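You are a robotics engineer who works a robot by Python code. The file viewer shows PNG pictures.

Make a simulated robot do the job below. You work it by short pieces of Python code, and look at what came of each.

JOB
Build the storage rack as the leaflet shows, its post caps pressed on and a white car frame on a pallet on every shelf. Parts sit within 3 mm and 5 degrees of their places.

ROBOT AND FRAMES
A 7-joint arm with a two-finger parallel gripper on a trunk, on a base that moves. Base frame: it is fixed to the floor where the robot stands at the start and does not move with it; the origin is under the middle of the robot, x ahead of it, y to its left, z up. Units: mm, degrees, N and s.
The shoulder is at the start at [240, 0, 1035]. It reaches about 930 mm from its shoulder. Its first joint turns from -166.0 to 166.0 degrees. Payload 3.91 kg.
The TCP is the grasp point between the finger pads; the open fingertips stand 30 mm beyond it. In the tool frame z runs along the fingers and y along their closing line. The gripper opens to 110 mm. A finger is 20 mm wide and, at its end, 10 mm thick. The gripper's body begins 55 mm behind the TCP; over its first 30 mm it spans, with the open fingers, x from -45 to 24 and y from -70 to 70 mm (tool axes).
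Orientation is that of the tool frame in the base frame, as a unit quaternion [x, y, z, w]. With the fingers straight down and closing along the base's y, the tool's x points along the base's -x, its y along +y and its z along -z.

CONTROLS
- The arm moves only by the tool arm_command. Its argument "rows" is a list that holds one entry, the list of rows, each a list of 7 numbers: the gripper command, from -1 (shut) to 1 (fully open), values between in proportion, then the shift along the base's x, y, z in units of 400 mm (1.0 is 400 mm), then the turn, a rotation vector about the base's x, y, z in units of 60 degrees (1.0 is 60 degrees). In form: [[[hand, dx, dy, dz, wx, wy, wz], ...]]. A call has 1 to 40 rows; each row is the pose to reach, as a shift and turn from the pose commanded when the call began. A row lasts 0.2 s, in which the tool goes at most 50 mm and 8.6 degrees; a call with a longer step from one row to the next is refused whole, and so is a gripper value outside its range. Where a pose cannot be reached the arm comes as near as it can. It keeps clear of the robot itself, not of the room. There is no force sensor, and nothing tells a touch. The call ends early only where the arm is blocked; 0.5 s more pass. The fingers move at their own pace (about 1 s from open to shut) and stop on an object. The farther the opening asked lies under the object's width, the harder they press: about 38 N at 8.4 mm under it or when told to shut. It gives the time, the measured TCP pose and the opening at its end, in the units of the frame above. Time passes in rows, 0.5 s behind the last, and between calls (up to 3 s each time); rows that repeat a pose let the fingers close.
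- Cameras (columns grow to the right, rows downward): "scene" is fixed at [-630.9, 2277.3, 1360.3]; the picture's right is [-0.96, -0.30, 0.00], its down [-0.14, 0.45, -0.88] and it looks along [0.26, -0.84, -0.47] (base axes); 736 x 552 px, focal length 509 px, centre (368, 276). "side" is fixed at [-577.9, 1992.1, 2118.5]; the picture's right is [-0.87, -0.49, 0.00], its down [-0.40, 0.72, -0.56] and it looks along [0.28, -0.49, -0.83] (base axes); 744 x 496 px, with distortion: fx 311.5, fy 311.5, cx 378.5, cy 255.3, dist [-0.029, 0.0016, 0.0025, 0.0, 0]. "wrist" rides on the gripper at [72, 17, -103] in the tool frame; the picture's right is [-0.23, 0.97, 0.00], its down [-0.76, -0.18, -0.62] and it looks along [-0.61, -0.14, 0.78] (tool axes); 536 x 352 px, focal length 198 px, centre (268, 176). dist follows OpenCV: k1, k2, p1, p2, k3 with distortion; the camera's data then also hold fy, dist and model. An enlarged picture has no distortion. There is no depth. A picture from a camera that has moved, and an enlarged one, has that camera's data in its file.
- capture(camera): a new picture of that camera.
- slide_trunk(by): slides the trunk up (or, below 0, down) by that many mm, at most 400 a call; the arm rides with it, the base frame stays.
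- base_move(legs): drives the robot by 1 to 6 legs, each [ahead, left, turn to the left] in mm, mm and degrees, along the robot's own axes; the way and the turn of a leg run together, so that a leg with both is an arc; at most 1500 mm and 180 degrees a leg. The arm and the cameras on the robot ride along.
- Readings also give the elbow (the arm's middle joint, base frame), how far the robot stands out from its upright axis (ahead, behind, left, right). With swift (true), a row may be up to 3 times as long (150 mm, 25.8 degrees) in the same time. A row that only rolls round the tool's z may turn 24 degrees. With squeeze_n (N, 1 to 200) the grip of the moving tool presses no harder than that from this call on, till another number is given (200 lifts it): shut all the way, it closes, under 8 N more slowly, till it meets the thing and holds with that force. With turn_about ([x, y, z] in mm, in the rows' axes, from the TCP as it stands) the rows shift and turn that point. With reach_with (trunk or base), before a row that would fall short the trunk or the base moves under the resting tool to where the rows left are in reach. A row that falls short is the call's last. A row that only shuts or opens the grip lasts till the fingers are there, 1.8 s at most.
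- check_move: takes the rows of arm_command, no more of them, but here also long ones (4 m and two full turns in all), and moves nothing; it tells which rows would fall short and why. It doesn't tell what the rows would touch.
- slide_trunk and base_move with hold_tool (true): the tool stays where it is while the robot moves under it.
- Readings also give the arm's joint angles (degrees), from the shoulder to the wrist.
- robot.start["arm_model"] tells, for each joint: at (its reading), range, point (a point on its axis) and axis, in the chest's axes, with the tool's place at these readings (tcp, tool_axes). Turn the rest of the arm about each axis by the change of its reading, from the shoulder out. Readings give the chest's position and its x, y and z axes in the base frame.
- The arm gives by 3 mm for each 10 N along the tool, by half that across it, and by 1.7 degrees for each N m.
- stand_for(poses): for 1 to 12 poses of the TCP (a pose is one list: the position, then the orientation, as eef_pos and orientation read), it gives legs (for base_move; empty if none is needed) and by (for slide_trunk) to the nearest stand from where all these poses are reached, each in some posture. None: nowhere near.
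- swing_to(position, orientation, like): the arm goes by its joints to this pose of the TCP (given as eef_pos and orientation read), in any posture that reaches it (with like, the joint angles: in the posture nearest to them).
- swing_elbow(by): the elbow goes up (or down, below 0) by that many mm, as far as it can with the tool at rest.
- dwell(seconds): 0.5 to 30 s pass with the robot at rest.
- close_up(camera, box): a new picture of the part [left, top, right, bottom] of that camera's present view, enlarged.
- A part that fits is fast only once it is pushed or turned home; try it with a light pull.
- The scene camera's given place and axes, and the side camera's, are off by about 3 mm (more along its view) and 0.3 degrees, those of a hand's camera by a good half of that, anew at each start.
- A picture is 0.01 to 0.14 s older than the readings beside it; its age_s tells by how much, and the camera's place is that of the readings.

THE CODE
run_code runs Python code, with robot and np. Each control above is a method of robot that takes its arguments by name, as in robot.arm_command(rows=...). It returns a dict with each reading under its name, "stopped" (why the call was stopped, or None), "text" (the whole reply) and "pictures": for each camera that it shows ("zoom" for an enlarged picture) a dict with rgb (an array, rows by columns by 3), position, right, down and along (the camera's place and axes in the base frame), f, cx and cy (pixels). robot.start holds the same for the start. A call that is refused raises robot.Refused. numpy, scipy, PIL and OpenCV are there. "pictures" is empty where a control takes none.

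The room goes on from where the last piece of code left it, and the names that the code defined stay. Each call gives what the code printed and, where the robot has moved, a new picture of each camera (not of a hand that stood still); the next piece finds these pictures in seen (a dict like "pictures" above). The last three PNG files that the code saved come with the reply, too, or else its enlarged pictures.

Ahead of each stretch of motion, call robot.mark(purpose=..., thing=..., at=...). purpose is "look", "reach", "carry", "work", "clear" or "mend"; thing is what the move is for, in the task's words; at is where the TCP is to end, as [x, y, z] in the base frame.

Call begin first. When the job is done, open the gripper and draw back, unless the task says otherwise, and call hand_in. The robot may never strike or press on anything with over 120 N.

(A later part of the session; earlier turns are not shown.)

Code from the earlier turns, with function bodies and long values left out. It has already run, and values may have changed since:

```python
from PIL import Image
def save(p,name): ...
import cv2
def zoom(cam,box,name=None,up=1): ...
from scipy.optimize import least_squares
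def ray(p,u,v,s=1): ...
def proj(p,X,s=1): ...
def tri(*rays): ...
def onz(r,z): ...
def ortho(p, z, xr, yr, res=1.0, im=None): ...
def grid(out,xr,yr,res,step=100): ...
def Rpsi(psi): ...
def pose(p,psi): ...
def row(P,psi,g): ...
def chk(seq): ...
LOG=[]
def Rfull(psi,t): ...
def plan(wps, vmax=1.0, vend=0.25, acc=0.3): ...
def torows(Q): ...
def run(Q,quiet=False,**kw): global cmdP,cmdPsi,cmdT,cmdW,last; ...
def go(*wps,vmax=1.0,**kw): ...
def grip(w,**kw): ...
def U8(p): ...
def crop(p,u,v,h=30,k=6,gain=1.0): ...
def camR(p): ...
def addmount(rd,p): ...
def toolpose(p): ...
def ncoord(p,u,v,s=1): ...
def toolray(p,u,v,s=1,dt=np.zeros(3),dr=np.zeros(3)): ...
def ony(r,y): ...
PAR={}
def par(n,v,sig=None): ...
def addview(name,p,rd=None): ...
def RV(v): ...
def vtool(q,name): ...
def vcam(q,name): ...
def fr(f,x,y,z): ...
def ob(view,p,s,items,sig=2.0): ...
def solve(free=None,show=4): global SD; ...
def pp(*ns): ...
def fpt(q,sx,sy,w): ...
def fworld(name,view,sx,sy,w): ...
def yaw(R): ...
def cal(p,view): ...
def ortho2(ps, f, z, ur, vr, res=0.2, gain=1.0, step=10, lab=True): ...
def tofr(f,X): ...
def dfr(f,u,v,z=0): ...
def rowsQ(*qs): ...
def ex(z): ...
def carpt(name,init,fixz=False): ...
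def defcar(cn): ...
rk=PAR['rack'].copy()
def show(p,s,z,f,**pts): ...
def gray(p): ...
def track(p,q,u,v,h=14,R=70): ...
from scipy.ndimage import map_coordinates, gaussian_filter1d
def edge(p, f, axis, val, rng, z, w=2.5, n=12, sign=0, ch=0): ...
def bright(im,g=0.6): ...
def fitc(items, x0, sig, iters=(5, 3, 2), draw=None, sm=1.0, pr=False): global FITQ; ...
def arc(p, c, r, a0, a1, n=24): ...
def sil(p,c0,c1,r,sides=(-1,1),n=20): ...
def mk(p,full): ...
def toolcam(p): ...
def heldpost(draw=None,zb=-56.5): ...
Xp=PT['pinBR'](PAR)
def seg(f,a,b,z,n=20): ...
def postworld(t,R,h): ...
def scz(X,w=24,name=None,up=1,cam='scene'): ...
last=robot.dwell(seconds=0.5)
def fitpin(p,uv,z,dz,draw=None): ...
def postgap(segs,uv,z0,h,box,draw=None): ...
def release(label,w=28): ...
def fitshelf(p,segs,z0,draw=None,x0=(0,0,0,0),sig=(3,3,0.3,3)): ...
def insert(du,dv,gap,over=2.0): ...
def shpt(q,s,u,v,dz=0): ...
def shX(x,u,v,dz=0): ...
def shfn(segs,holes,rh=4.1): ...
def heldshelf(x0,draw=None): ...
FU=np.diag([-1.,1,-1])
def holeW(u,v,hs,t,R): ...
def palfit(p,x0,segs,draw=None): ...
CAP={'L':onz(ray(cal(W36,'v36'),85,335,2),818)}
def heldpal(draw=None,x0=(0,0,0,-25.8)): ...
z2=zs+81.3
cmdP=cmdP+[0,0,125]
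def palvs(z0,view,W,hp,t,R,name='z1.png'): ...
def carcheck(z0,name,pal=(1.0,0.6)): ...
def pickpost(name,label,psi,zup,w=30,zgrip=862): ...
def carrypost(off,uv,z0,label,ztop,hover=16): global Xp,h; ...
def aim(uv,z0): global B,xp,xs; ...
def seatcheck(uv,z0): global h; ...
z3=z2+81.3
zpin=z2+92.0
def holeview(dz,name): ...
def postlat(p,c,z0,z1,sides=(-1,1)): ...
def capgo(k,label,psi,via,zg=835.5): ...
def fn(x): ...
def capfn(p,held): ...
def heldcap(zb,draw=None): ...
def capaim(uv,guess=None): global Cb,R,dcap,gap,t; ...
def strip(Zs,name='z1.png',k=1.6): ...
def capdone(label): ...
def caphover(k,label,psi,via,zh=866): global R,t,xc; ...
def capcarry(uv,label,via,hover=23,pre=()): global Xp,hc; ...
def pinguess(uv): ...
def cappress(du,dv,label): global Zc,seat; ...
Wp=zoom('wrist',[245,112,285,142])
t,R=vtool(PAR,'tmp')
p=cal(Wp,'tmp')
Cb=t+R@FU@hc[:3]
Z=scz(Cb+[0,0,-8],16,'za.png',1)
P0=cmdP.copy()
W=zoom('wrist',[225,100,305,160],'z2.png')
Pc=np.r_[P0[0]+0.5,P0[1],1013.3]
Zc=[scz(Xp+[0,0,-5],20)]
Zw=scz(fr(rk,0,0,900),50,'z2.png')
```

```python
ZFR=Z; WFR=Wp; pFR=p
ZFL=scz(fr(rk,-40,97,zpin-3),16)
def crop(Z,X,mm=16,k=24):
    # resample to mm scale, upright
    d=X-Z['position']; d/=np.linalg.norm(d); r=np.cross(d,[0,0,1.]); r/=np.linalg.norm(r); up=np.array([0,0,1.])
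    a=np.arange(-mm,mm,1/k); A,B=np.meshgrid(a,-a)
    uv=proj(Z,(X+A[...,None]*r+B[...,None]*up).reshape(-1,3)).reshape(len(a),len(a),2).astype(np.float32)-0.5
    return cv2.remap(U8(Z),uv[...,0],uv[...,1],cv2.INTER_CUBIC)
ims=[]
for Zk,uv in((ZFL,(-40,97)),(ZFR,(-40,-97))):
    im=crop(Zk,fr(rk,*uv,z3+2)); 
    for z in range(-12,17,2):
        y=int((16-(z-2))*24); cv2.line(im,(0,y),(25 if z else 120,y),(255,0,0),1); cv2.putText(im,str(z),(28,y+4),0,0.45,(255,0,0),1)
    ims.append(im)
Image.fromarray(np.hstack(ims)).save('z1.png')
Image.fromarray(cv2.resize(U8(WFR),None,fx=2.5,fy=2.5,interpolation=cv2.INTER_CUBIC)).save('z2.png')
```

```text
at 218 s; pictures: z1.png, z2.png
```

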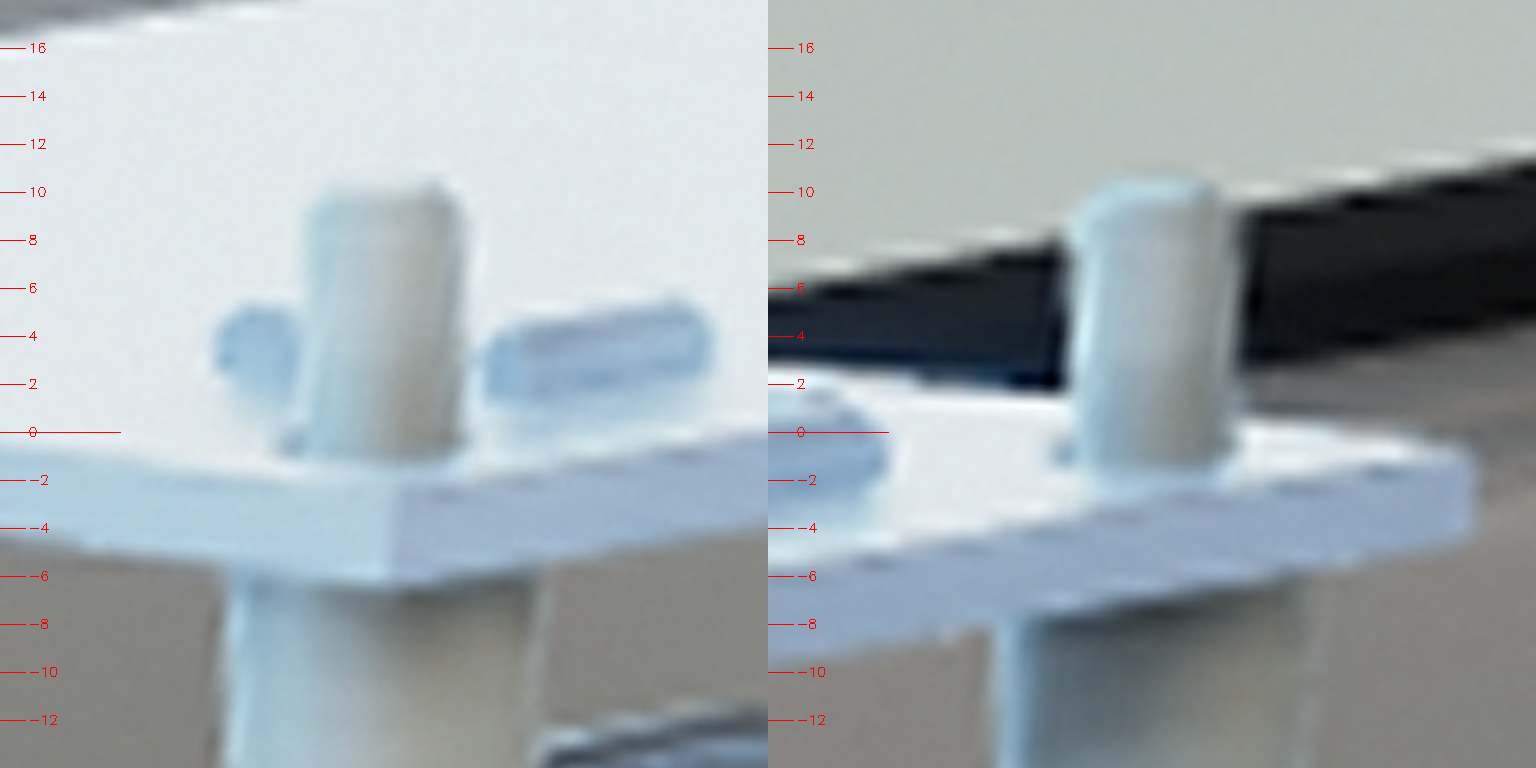

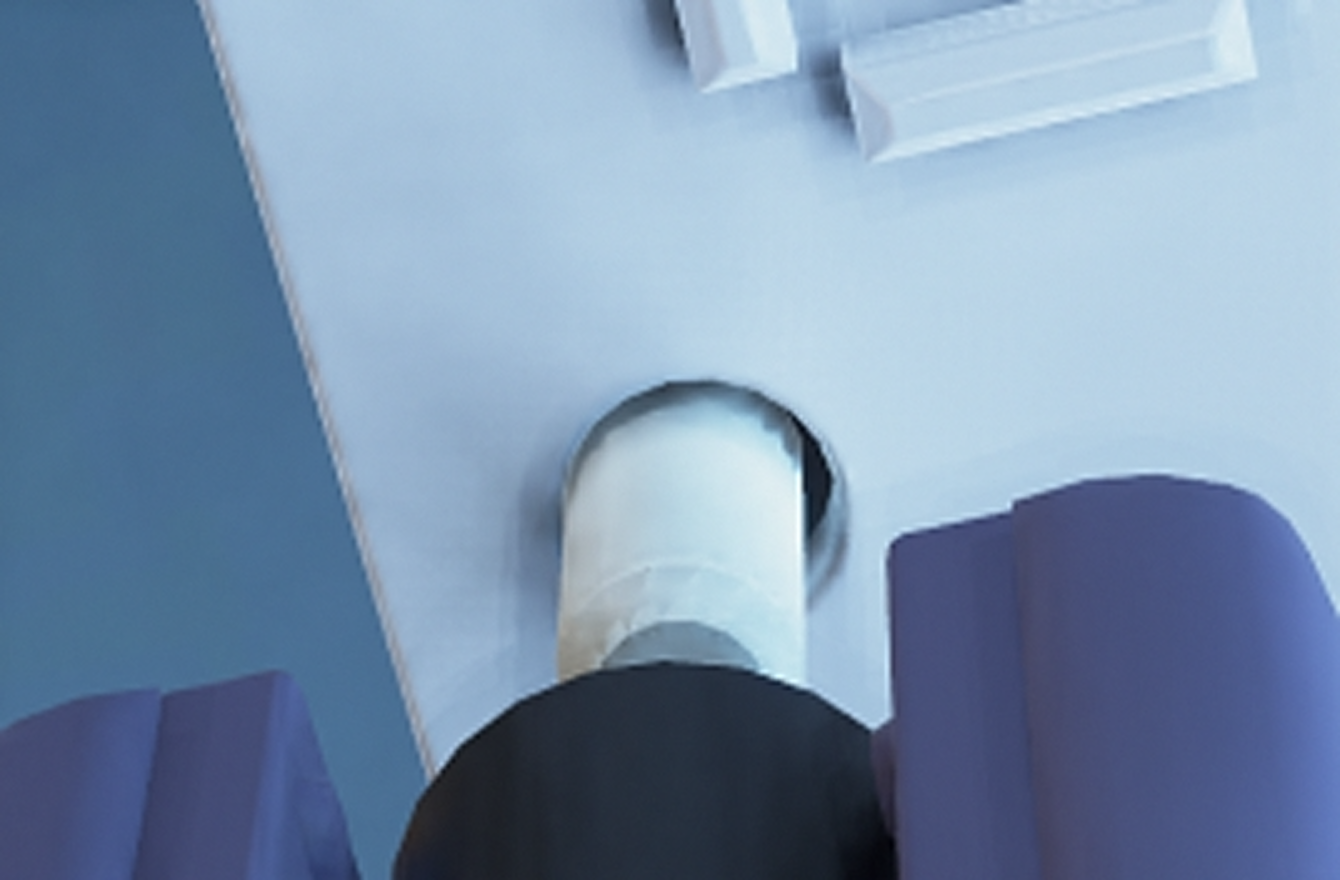

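```python
Wprev=W
Wn=zoom('wrist',[235,70,415,188],'z1.png',2)
W2=zoom('wrist',[330,85,410,138],'z2.png',2)
ims=[]
for uv in((40,97),(40,-97),(-40,-97)):
    Zk=scz(fr(rk,*uv,z3),16); ims.append(crop(Zk,fr(rk,*uv,z3-1),mm=20,k=12))
Image.fromarray(np.hstack(ims)).save('z3.png')
```

```text
at 218 s; pictures: z1.png, z2.png, z3.png
```

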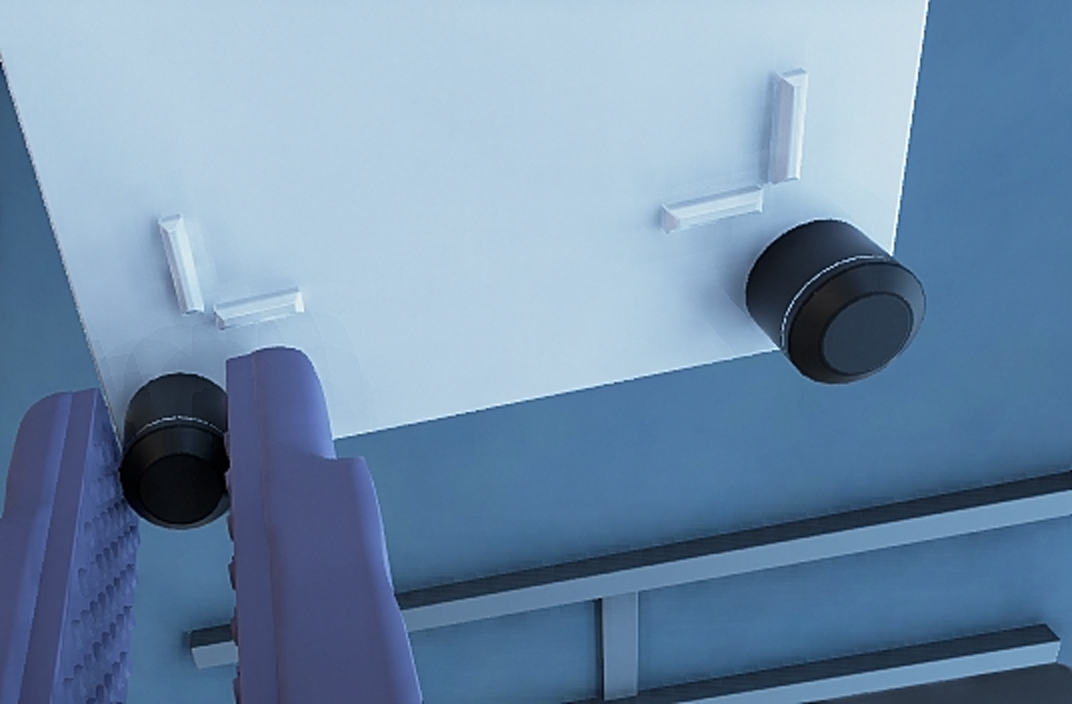

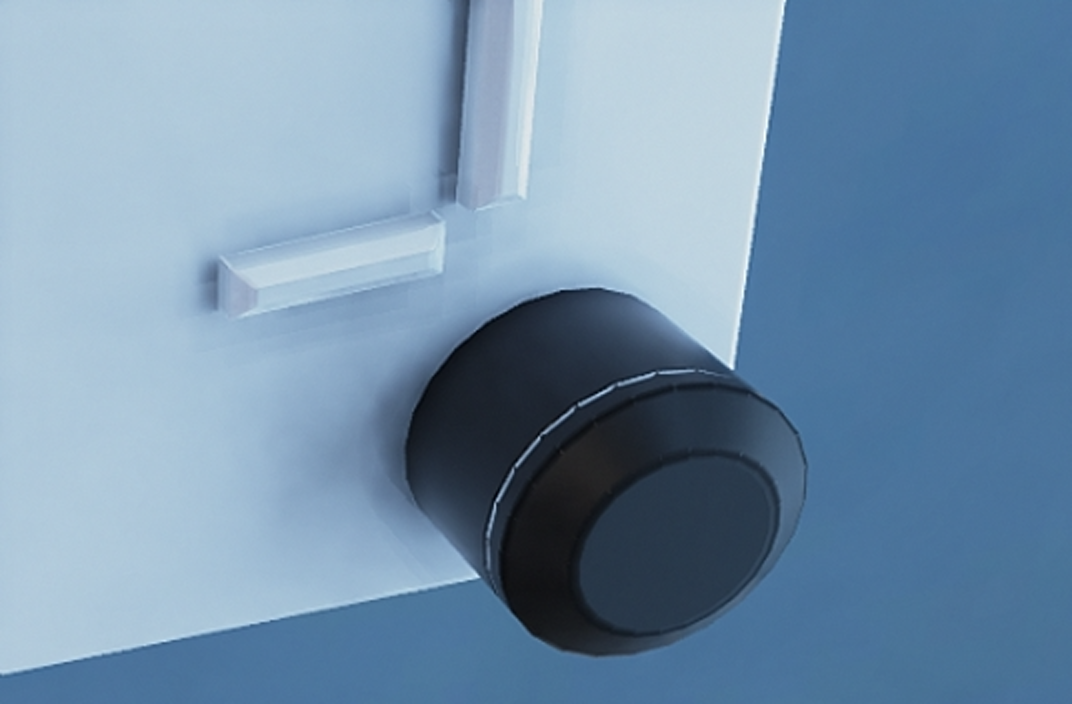

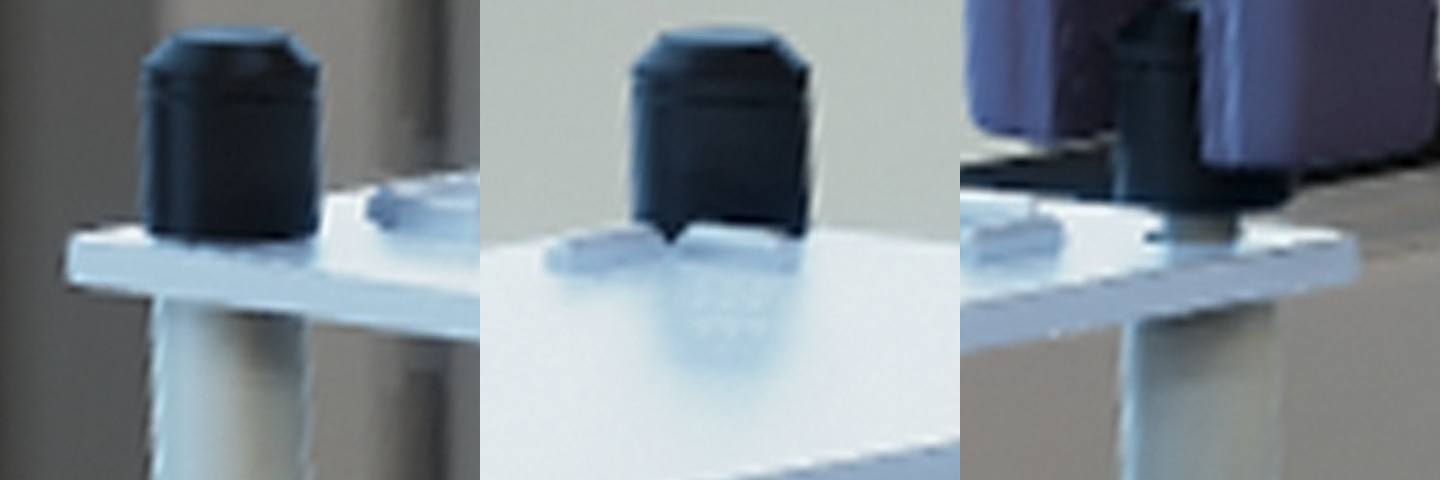

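```python
Wn=zoom('wrist',[235,70,415,188]); addview('tmp',Wn,last); pn=cal(Wn,'tmp'); p2=cal(W2,'tmp')
xs=fitshelf(pn,[((-50,-55),(-50,-85)),((50,-50),(50,-88)),((-15,-107.1),(28,-107.1))],z3,draw='z1.png')
fs=np.r_[fr(rk,xs[0],xs[1],0)[:2],rk[2]+xs[2]]; zz=z3+xs[3]
x2=fitshelf(p2,[((50,-75),(50,-90)),((12,-107.1),(28,-107.1))],zz,x0=(xs[0],xs[1],xs[2],0),sig=(3,3,0.01,0.01))
fs2=np.r_[fr(rk,x2[0],x2[1],0)[:2],rk[2]+x2[2]]
X0=fr(fs2,40,-97,zz)
c=fitc([(p2,capfn(p2,False))],X0,[3,3,0.01],iters=(12,6,3,2),draw='z2.png',pr=True); print('BR cap on shelf',tofr(fs2,c))
c=fitc([(p2,capfn(p2,False))],c,[3,3,2],iters=(6,3,2),pr=True); print('BR cap on shelf free z',tofr(fs2,c),c[2]-zz)
# FR before top press
addview('tmp2',Wprev); pp=cal(Wprev,'tmp2')
x3=fitshelf(pp,[((-50,-72),(-50,-90)),((-22,-107.1),(5,-107.1))],zz,x0=(xs[0],xs[1],xs[2],0),sig=(3,3,0.1,0.01))
fs3=np.r_[fr(rk,x3[0],x3[1],0)[:2],rk[2]+x3[2]]
c=fitc([(pp,lambda x:[arc(pp,np.r_[x[:2],zz],7.52,-80,80,40)])],fr(fs3,-40,-97,zz)[:2],[3,3],iters=(12,6,3,2),draw='z3.png',pr=True); print('FR cap',tofr(fs3,np.r_[c,0]))
addview('tmp3',WFR); pq=cal(WFR,'tmp3')
x4=fitshelf(pq,[((-50,-82),(-50,-98))],zz,x0=(xs[0],xs[1],xs[2],0),sig=(3,.01,0.1,0.01)); fs4=np.r_[fr(rk,x4[0],x4[1],0)[:2],rk[2]+x4[2]]
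h=fitc([(pq,lambda x:[arc(pq,np.r_[x[:2],zz],x[2],-80,110,40)])],np.r_[fr(fs4,-40,-97,zz)[:2],4.2],[3,3,0.5],iters=(16,6,3,2),pr=True); print('FR hole',tofr(fs4,np.r_[h[:2],0]),h[2])
```

```text
[0.17 1.51 0.06 0.22] (50, 0.17, 1.0, array([0.25, 0.12, 0.19, 0.15]))
[ 0.16  1.53  0.06 -0.  ] (36, 0.16, 1.0, array([0.03, 0.03, 0.01, 0.01]))
[874.    52.74 978.13] (86, 0.58, 0.67, array([0.03, 0.03, 0.01]))
BR cap on shelf [ 40.09 -98.1  978.13]
[873.79  53.11 978.79] (82, 0.45, 0.74, array([0.12, 0.18, 0.31]))
BR cap on shelf free z [ 39.83 -97.77 978.79] 0.6611026414150274
[0.29 1.16 0.06 0.  ] (33, 0.07, 1.0, array([0.14, 0.05, 0.09, 0.01]))
[793.86  61.32] (39, 0.16, 0.95, array([0.04, 0.04]))
FR cap [-40.64 -98.07   0.  ]
[0.08 1.51 0.05 0.  ] (20, 0.18, 1.0, array([0.14, 0.01, 0.09, 0.01]))
[794.36  62.13   3.94] (36, 0.16, 0.97, array([0.03, 0.05, 0.04]))
FR hole [-40.02 -97.57   0.  ] 3.9404073171242957
at 218 s; pictures: z1.png, z2.png, z3.png
```

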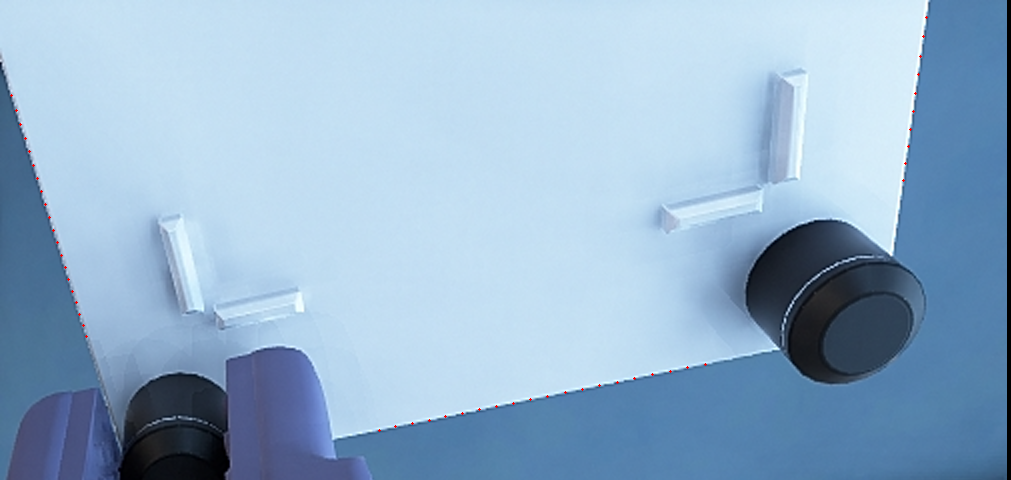

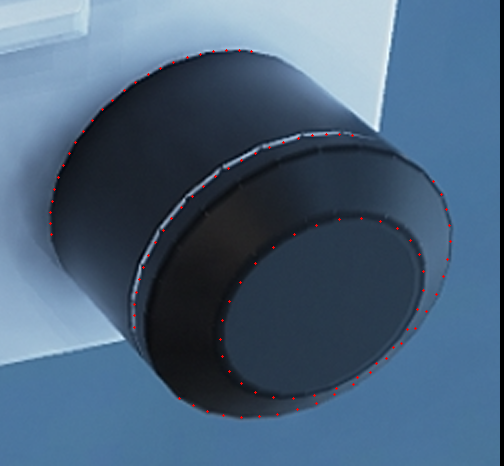

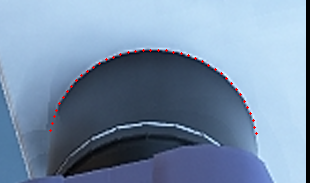

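```python
robot.mark(purpose='mend',thing='third post cap',at=[794.2,61.7,1013.0])
P0=cmdP.copy()
go(dict(P=np.r_[P0[:2],1050],v=0.3),squeeze_n=38)
hc=heldcap(-33.8)
def capon(uv,zsh,segs,box=[225,95,325,161],draw=None):
    # held cap's place on the shelf (shelf frame), from one hand picture
    global t,R
    Wq=zoom('wrist',box); addview('tmp',Wq,last); t,R=vtool(PAR,'tmp'); pq=cal(Wq,'tmp'); Cb=t+R@FU@hc[:3]
    x=fitshelf(pq,segs,zsh,x0=(0,1,0.06,0),sig=(3,3,0.05,0.01),draw=draw); f=np.r_[fr(rk,x[0],x[1],0)[:2],rk[2]+x[2]]
    print('cap on shelf',tofr(f,Cb)[:2],'height',Cb[2]-zsh); return tofr(f,Cb)[:2],Wq
g=pinguess((-40,-97)); print(g)
Z=capaim((-40,-97),g)
Wq=zoom('wrist',[225,85,325,151],'z2.png',2)
```

```text
t=218.9 n=3 cmd [ 794.19   61.7  1050.  ] psi -96.40 | err [-0.79 -0.4  -2.6 ] rot [-0.16  0.01  0.08] w=13.8 elbow [535.8, -195.2, 1262.2] j [90.0, 106.2, -76.3, 139.3, -69.4, 86.5, -33.4] 
[  0.53  -0.05 -34.74] (79, 0.48, 0.67, array([0.16, 0.06, 0.29]))
[np.float64(2.6645352591003757e-15), np.float64(0.6000000000000032)]
scene [ 0.01 -0.99] (24, 0.4, 0.79) [-0.    0.11] (14, 0.15, 1.0) gap 26.01 pin [-0.23  0.02] (40, 0.24, 0.75) pin-cap [0.52 1.32]
at 219 s; pictures: scene, wrist, side, z1.png, z2.png
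```

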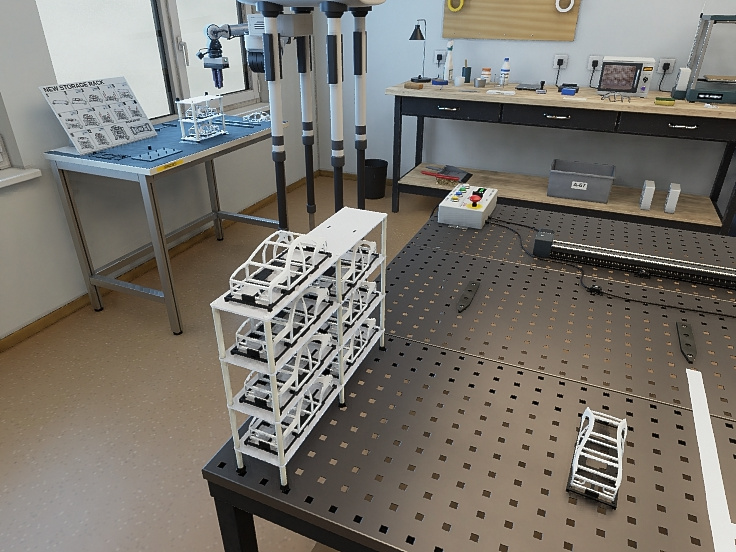

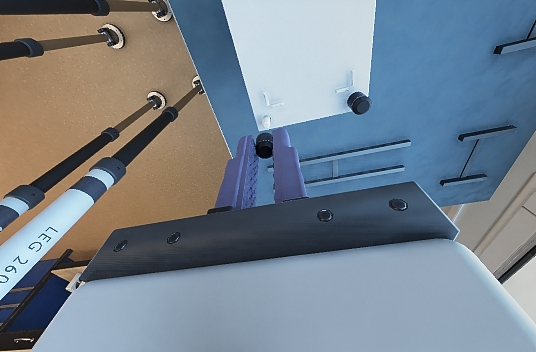

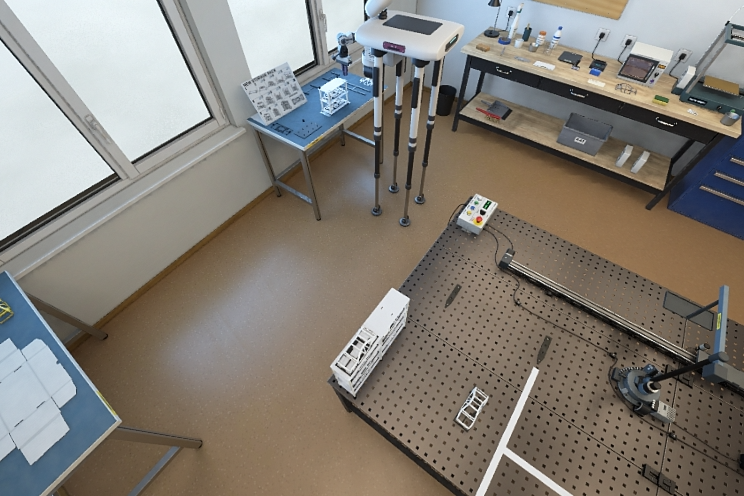

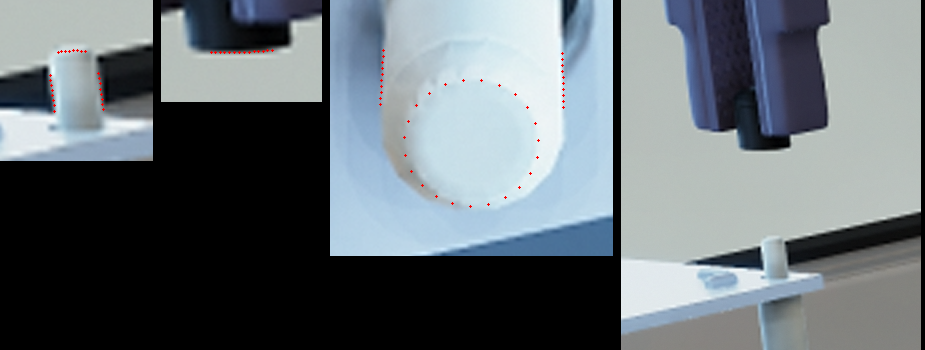

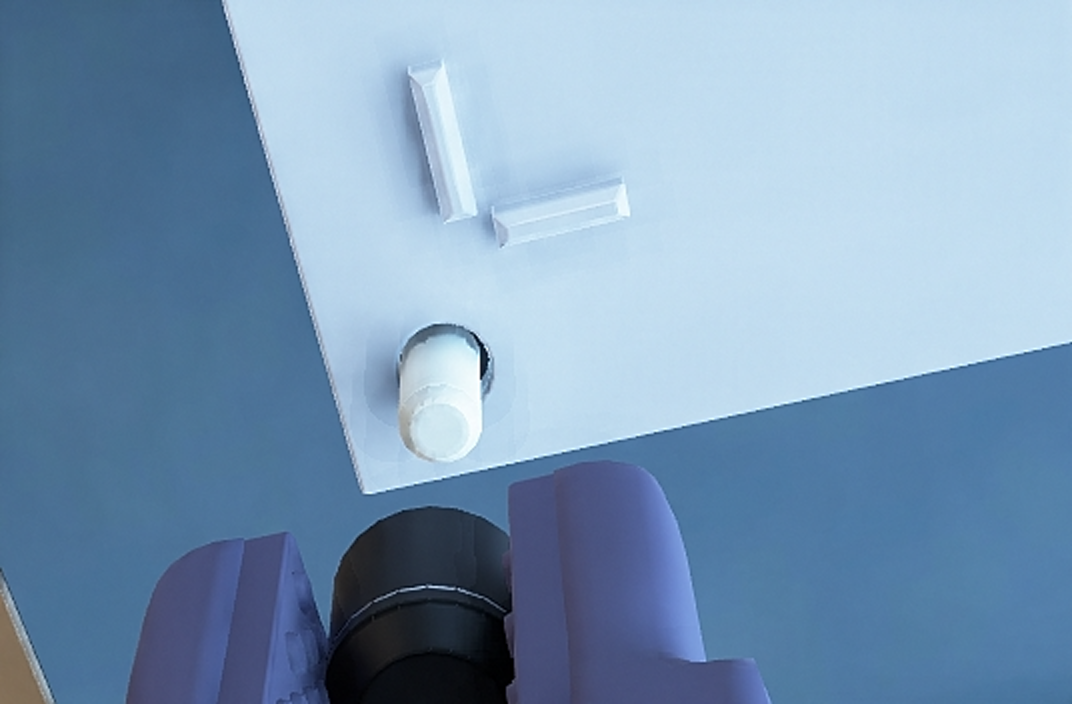

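```python
zsh=Cb[2]-25.8-10.8; print(zsh)
c,_=capon((-40,-97),zsh,[((-50,-68),(-50,-103)),((-44,-107.1),(10,-107.1))],box=[225,85,325,151])
d=np.array([-40.0,-97.3])-c; print('to hole',d)
P1=cmdP+dfr(rk,0.9,0.8); seat=np.r_[P1[:2],z3-hc[2]+0.7]; print(seat)
go(dict(P=P1+[0,0,-18],v=0.25,r=2),dict(P=seat+[0,0,1.3],v=0.09))
Zc=[scz(Xp+[0,0,-5],20)]; strip(Zc,k=2.6)
hc2=heldcap(hc[2])
c,Wq=capon((-40,-97),z3+0.2,[((-50,-68),(-50,-88)),((-15,-107.1),(10,-107.1))],draw='z2.png')
```

```text
976.9175306067159
[ 0.31  1.16  0.06 -0.  ] (40, 0.17, 1.0, array([0.08, 0.05, 0.05, 0.01]))
cap on shelf [-41.17 -99.42] height 36.59999999999991
to hole [1.17 2.12]
[ 795.18   62.4  1013.34]
t=220.5 n=6 cmd [ 795.18   62.4  1014.64] psi -96.40 | err [-0.68 -1.5  -2.04] rot [-0.16  0.01  0.08] w=13.8 elbow [544.1, -199.0, 1249.3] j [88.9, 104.5, -82.4, 140.7, -75.2, 83.7, -32.1] 
[  0.54  -0.04 -34.75] (81, 0.57, 0.67, array([0.08, 0.05, 0.13]))
[0.68 0.49 0.07 0.  ] (36, 0.16, 1.0, array([0.08, 0.05, 0.05, 0.01]))
cap on shelf [-40.18 -98.74] height 0.6211357861136548
at 221 s; pictures: scene, wrist, side, z1.png, z2.png
```

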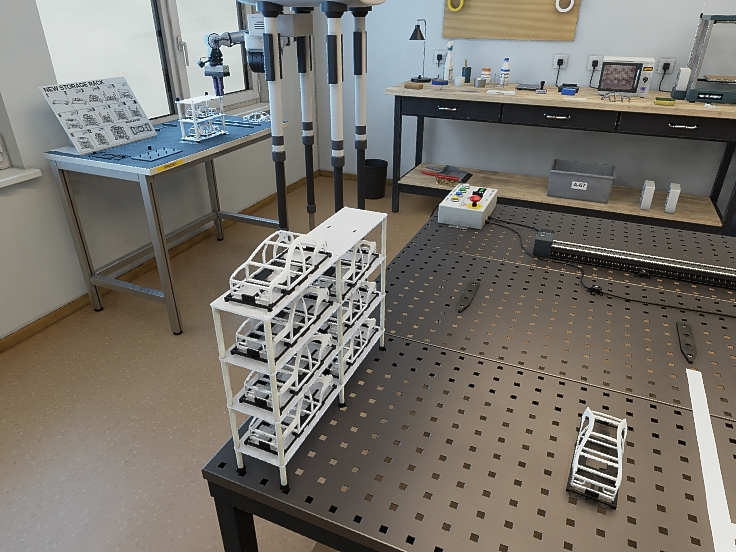

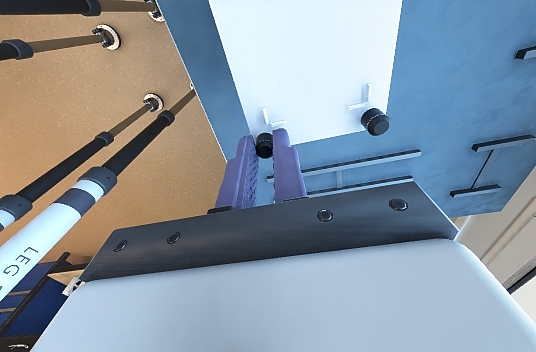

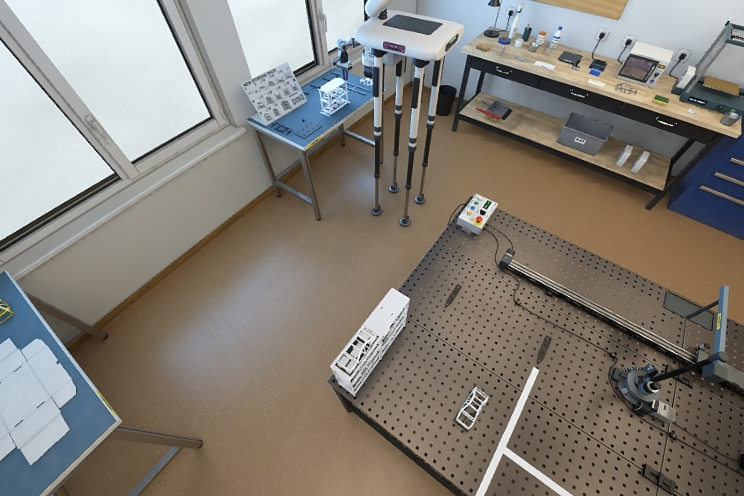

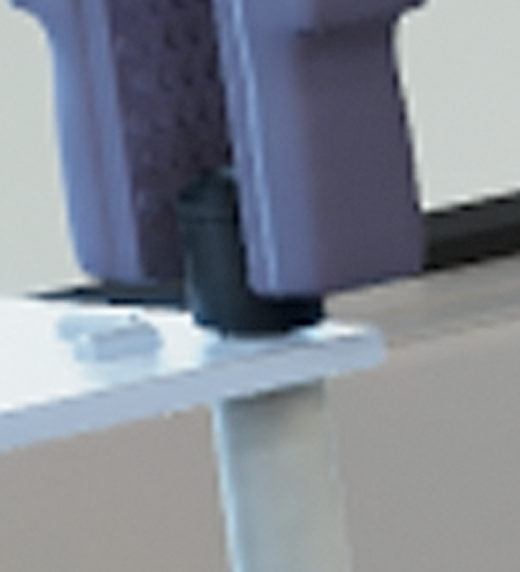

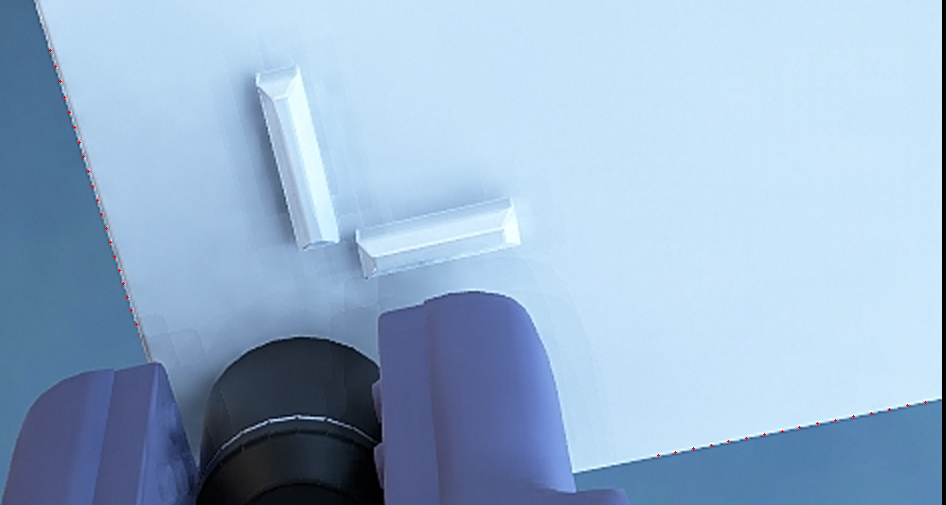

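```python
SEG_FR=[((-50,-68),(-50,-88)),((-15,-107.1),(10,-107.1))]
robot.mark(purpose='work',thing='third post cap',at=[794.7,62.0,1012.6])
seat=seat+dfr(rk,0.2,1.1)
run(rowsQ((seat+[0,0,1.3],0)))
c,Wq=capon((-40,-97),z3+0.2,SEG_FR)
if abs(c[0]+40)<0.45 and abs(c[1]+97.7)<0.55:
    go(dict(P=seat+[0,0,-7.5],v=0.08)); Zc=[scz(Xp+[0,0,-5],20)]
    hc=heldcap(hc[2]); c,Wq=capon((-40,-97),z3-0.4,SEG_FR)
    run(rowsQ((seat+[0,0,-4],0),(seat+[0,0,-0.5],0)))
    Zc.append(scz(Xp+[0,0,-5],20)); c,Wq=capon((-40,-97),z3+0.2,SEG_FR); strip(Zc,k=2.6)
```

```text
t=221.0 n=1 cmd [ 795.5    63.47 1014.64] psi -96.40 | err [-0.1   0.13 -1.04] rot [-0.25 -0.07  0.08] w=13.8 elbow [547.4, -198.3, 1250.9] j [88.6, 104.5, -82.5, 140.7, -75.2, 83.7, -31.8] 
[ 1.07  1.3   0.06 -0.  ] (34, 0.16, 1.0, array([0.08, 0.05, 0.05, 0.01]))
cap on shelf [-39.95 -97.22] height 1.0815661036779147
t=221.9 n=3 cmd [ 795.5    63.47 1005.84] psi -96.40 | err [-1.1   0.13  6.16] rot [-0.1  -0.4   0.24] w=13.8 elbow [546.1, -198.1, 1248.6] j [88.6, 104.3, -82.9, 140.7, -75.8, 83.4, -31.7] 
[  0.52  -0.01 -34.74] (79, 0.58, 0.67, array([0.08, 0.05, 0.13]))
[-0.33  0.98  0.06  0.  ] (37, 0.19, 1.0, array([0.08, 0.05, 0.05, 0.01]))
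cap on shelf [-39.64 -96.99] height 0.3211804452733986
t=222.5 n=2 cmd [ 795.5    63.47 1012.84] psi -96.40 | err [-0.9   0.13 -0.44] rot [-0.25 -0.07  0.08] w=13.8 elbow [546.1, -198.1, 1248.6] j [88.6, 104.5, -82.6, 140.7, -75.4, 83.6, -31.8] 
[ 0.28  1.16  0.06 -0.  ] (36, 0.18, 1.0, array([0.08, 0.05, 0.05, 0.01]))
cap on shelf [-39.81 -97.46] height -0.41194310309799675
at 223 s; pictures: scene, wrist, side, z1.png
```

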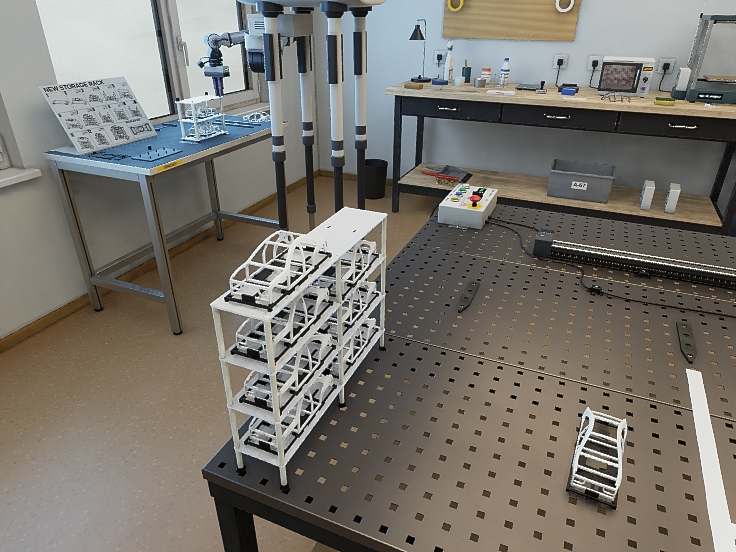

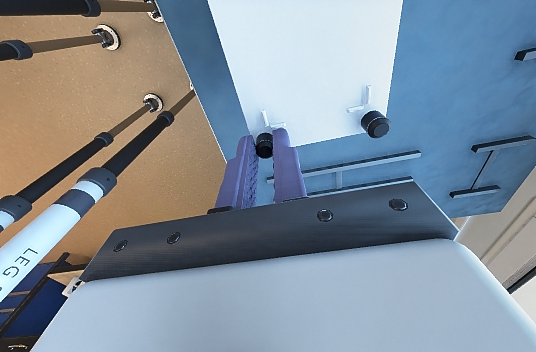

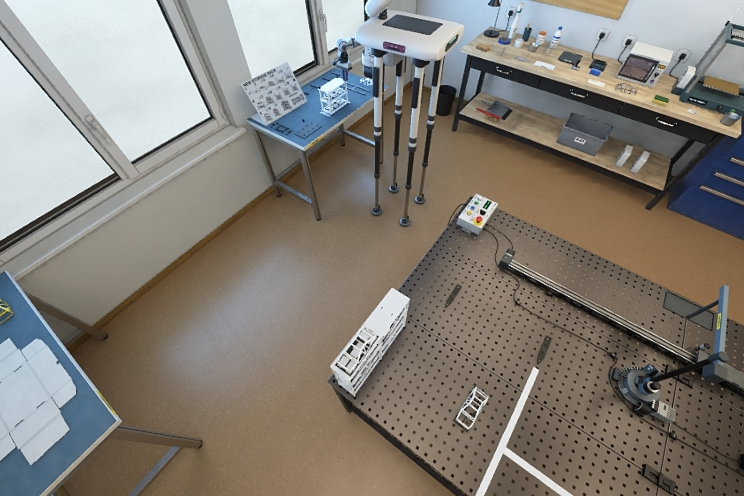

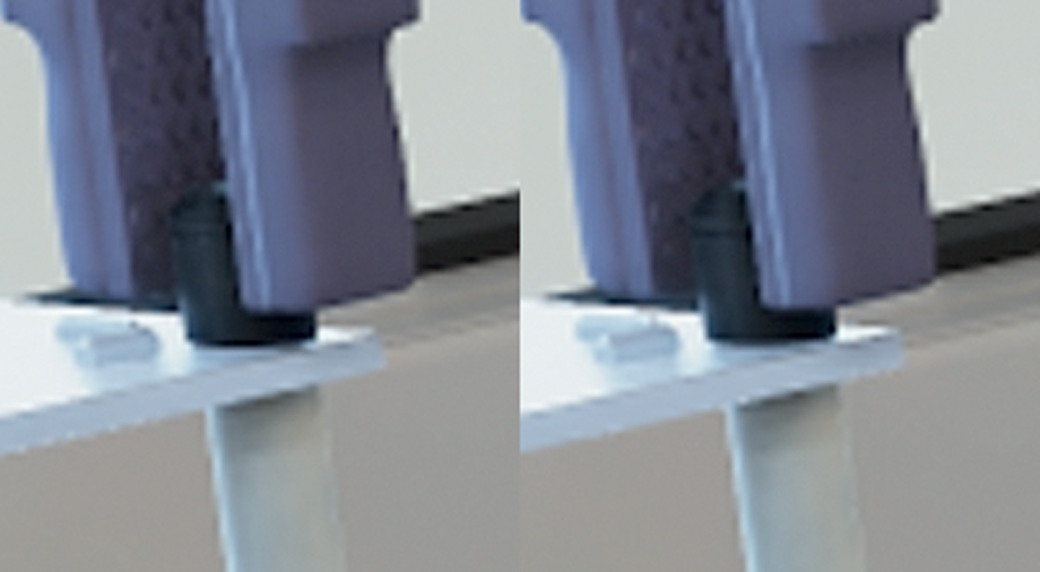

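```python
def shift(A,B,box):
    a=cv2.GaussianBlur(gray(A).astype(np.float32),(0,0),1.5); b=cv2.GaussianBlur(gray(B).astype(np.float32),(0,0),1.5)
    x0,y0,x1,y1=box; Y,X=np.mgrid[y0:y1,x0:x1]; ta=a[y0:y1,x0:x1]; ta=(ta-ta.mean())/ta.std()
    def r(d):
        tb=map_coordinates(b,[Y+d[1],X+d[0]],order=1); return ((tb-tb.mean())/tb.std()-ta).ravel()
    best=min(([dx,dy] for dx in range(-6,7,3) for dy in range(-15,10,2)),key=lambda d:(r(d)**2).sum())
    return least_squares(r,np.array(best)+0.3,diff_step=None,x_scale=1.0).x
def roi(Z,X,w,h):
    u,v=proj(Z,X); return [int(u-w),int(v-h),int(u+w),int(v+h)]
def pulltest(uv,Z0,W0,steps):
    Xq=fr(rk,*uv,zpin-5); mm=np.linalg.norm(Xq-Z0['position'])/Z0['f']; out=[Z0]
    for dz in steps:
        run(rowsQ((seat+[0,0,dz],0))); Z1=scz(Xq,20); W1=zoom('wrist',[225,95,325,161]); out.append(Z1)
        f=shift(Z0,Z1,roi(Z0,fr(rk,uv[0]-16,uv[1],z3+32),30,22))*mm
        s=shift(Z0,Z1,roi(Z0,fr(rk,-50,np.sign(uv[1])*97,z3-3),34,7))*mm
        w=shift(W0,W1,[110,40,320,165])
        print('dz',dz,'finger rise %.2f shelf rise %.2f'%(-f[1],-s[1]),'wrist px',w)
        if -f[1]>0.8: break
    strip(out,k=2.0); return -f[1],-s[1]
Z0=Zc[-1]; W0=Wq
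pulltest((-40,-97),Z0,W0,[1.0,1.8,2.6])
```

```text
t=223.1 n=1 cmd [ 795.5    63.47 1014.34] psi -96.40 | err [ 0.1   1.43 -1.84] rot [-0.25 -0.07  0.08] w=13.8 elbow [546.2, -200.2, 1250.1] j [88.3, 104.5, -82.6, 140.7, -75.3, 83.6, -31.6] 
dz 1.0 finger rise 0.28 shelf rise 0.24 wrist px [0.09 0.5 ]
t=223.5 n=1 cmd [ 795.5    63.47 1015.14] psi -96.40 | err [-1.1   0.93 -1.54] rot [-0.25 -0.07  0.08] w=13.8 elbow [547.6, -195.6, 1248.7] j [88.6, 104.6, -82.4, 140.8, -75.1, 83.6, -31.6] 
dz 1.8 finger rise 0.91 shelf rise 0.26 wrist px [2.33 0.13]
at 224 s; pictures: scene, wrist, side, z1.png
```

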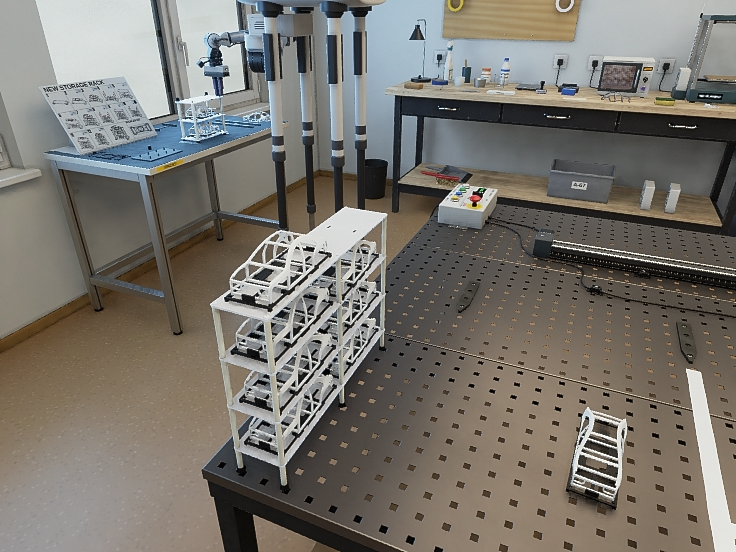

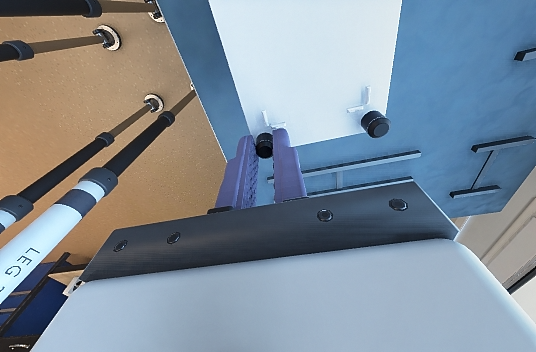

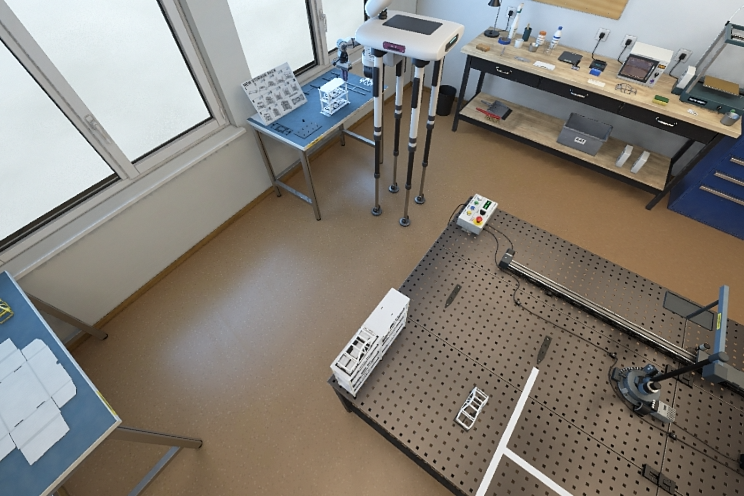

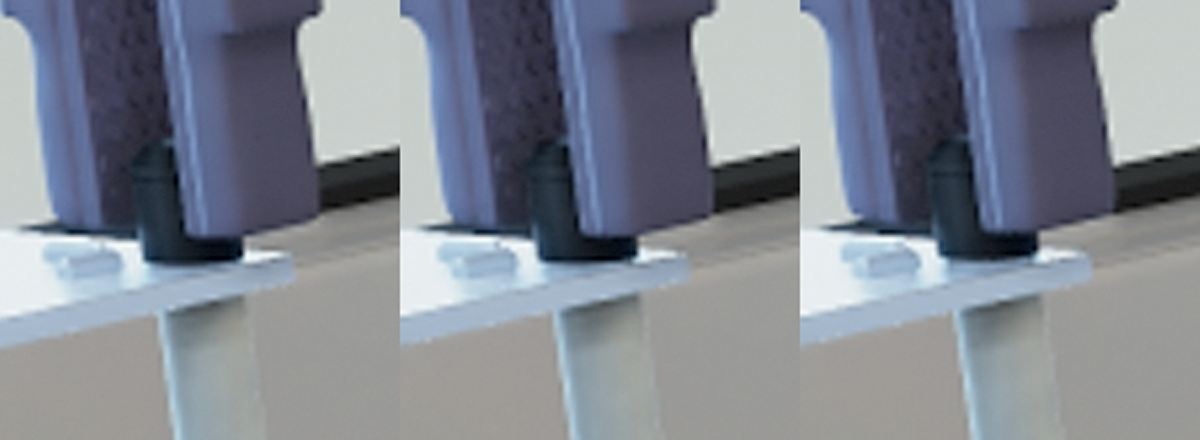

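```python
Zw2=scz(fr(rk,0,0,900),50)
mm=2600/Zw2['f']
for nm,X in dict(FRseam=fr(rk,-40,-97,z2+12),FRshelf2=fr(rk,-50,-100,z2-2),FLseam=fr(rk,-40,97,z2+12),BLseam=fr(rk,40,97,z2+12)).items():
    print(nm,shift(Zw,Zw2,roi(Zw2,X,24,8))*mm)
Z1=scz(Xp+[0,0,-5],20)
a=crop(Z0,fr(rk,-40,-97,z3+3),mm=16,k=20); b=crop(Z1,fr(rk,-40,-97,z3+3),mm=16,k=20)
Image.fromarray(bright(np.hstack([a,b]),0.7)).save('z1.png')
```

```text
FRseam [-0.31  0.14]
FRshelf2 [-0.11  0.01]
FLseam [-0.19  0.09]
BLseam [-0.23  0.1 ]
at 224 s; pictures: z1.png
```

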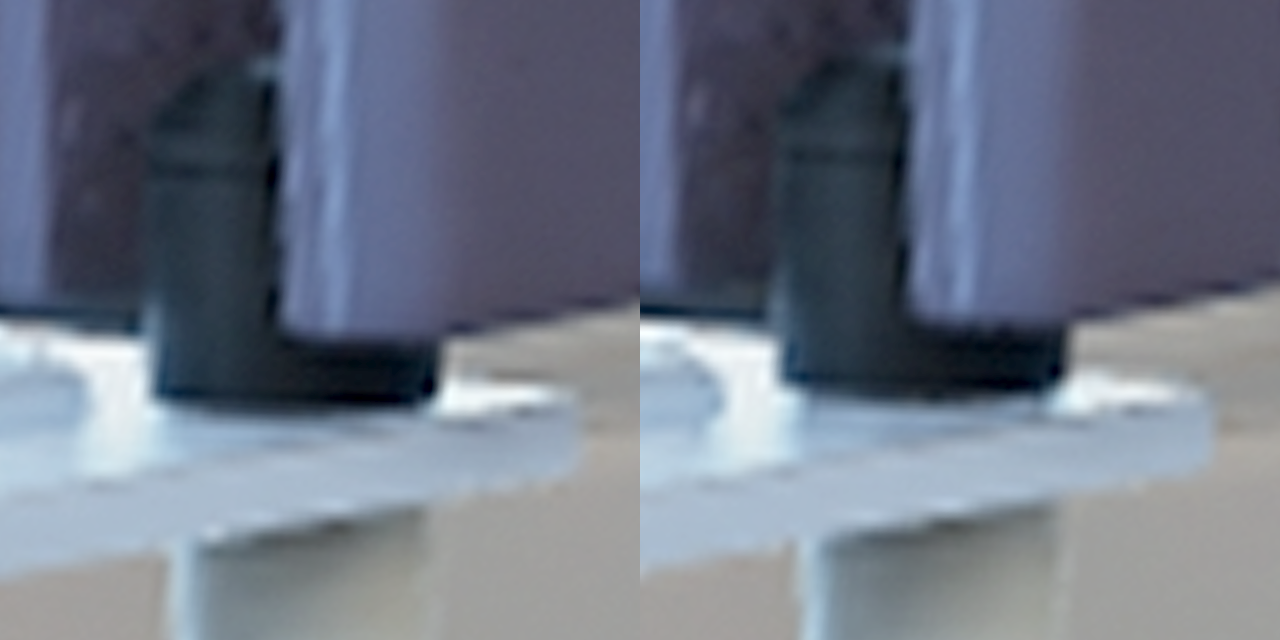

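```python
robot.mark(purpose='mend',thing='third post cap',at=[794.7,62.5,1012.6])
go(dict(P=seat+[0,0,28],v=0.3))
go(dict(P=seat+[0,0,14],v=0.25,r=2),dict(P=seat+[0,0,0.3],v=0.09))
c,Wq=capon((-40,-97),z3+0.2,SEG_FR)
grip(24)
go(dict(P=np.r_[seat[:2],1030.5],v=0.25))
grip(0)
def loosecap(uv,segs):
    Wq=zoom('wrist',[225,95,325,161],'z2.png'); addview('tmp',Wq,last); pq=cal(Wq,'tmp'); t,R=vtool(PAR,'tmp')
    x=fitshelf(pq,segs,z3+0.2,x0=(0,1,0.06,0),sig=(3,3,0.05,0.01)); f=np.r_[fr(rk,x[0],x[1],0)[:2],rk[2]+x[2]]
    c=fitc([(pq,lambda x:[arc(pq,np.r_[x[:2],z3+0.2],7.52,-80,80,40)])],fr(f,*uv,0)[:2],[3,3],iters=(12,6,3,2),pr=True); print('cap on shelf',tofr(f,np.r_[c,0])[:2],'cap - tcp',c-t[:2]); return c-t[:2]
loosecap((-40,-97),SEG_FR)
```

```text
t=224.6 n=3 cmd [ 795.5    63.47 1041.34] psi -96.40 | err [-0.1  -0.57 -0.94] rot [-0.25 -0.07  0.08] w=13.8 elbow [543.0, -195.4, 1261.2] j [89.3, 105.9, -77.8, 139.6, -70.8, 85.7, -32.8] 
t=226.1 n=5 cmd [ 795.5    63.47 1013.64] psi -96.40 | err [-1.   -0.37 -0.94] rot [-0.25 -0.07  0.08] w=13.8 elbow [547.6, -198.6, 1252.8] j [88.4, 104.5, -82.7, 140.7, -75.4, 83.6, -31.6] 
[ 0.06  1.23  0.06 -0.  ] (34, 0.17, 1.0, array([0.08, 0.05, 0.05, 0.01]))
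cap on shelf [-39.27 -96.93] height 0.033463891531255285
t=226.8 n=1 cmd [ 795.5    63.47 1013.64] psi -96.40 | err [-0.6  -0.67 -2.14] rot [0.09 0.08 0.24] w=23.8 elbow [547.1, -199.2, 1247.0] j [88.6, 104.2, -82.8, 140.5, -75.3, 83.5, -32.0] 
t=227.8 n=2 cmd [ 795.5    63.47 1030.5 ] psi -96.40 | err [ 0.8  -0.17 -2.7 ] rot [0.09 0.08 0.24] w=23.8 elbow [541.8, -197.7, 1254.8] j [89.0, 105.1, -79.8, 139.8, -72.3, 84.9, -32.7] 
t=228.6 n=1 cmd [ 795.5    63.47 1030.5 ] psi -96.40 | err [ 0.9  -0.17 -2.7 ] rot [ 0.16 -0.01  0.24] w=0.2 elbow [541.8, -197.7, 1254.8] j [89.0, 105.1, -79.8, 139.8, -72.3, 84.8, -32.7] 
[ 0.22  1.48  0.05 -0.  ] (40, 0.16, 1.0, array([0.08, 0.05, 0.05, 0.01]))
[795.11  62.58] (39, 0.16, 1.0, array([0.04, 0.04]))
cap on shelf [-39.47 -97.01] cap - tcp [-0.95 -0.26]
at 229 s; pictures: scene, wrist, side, z2.png
```

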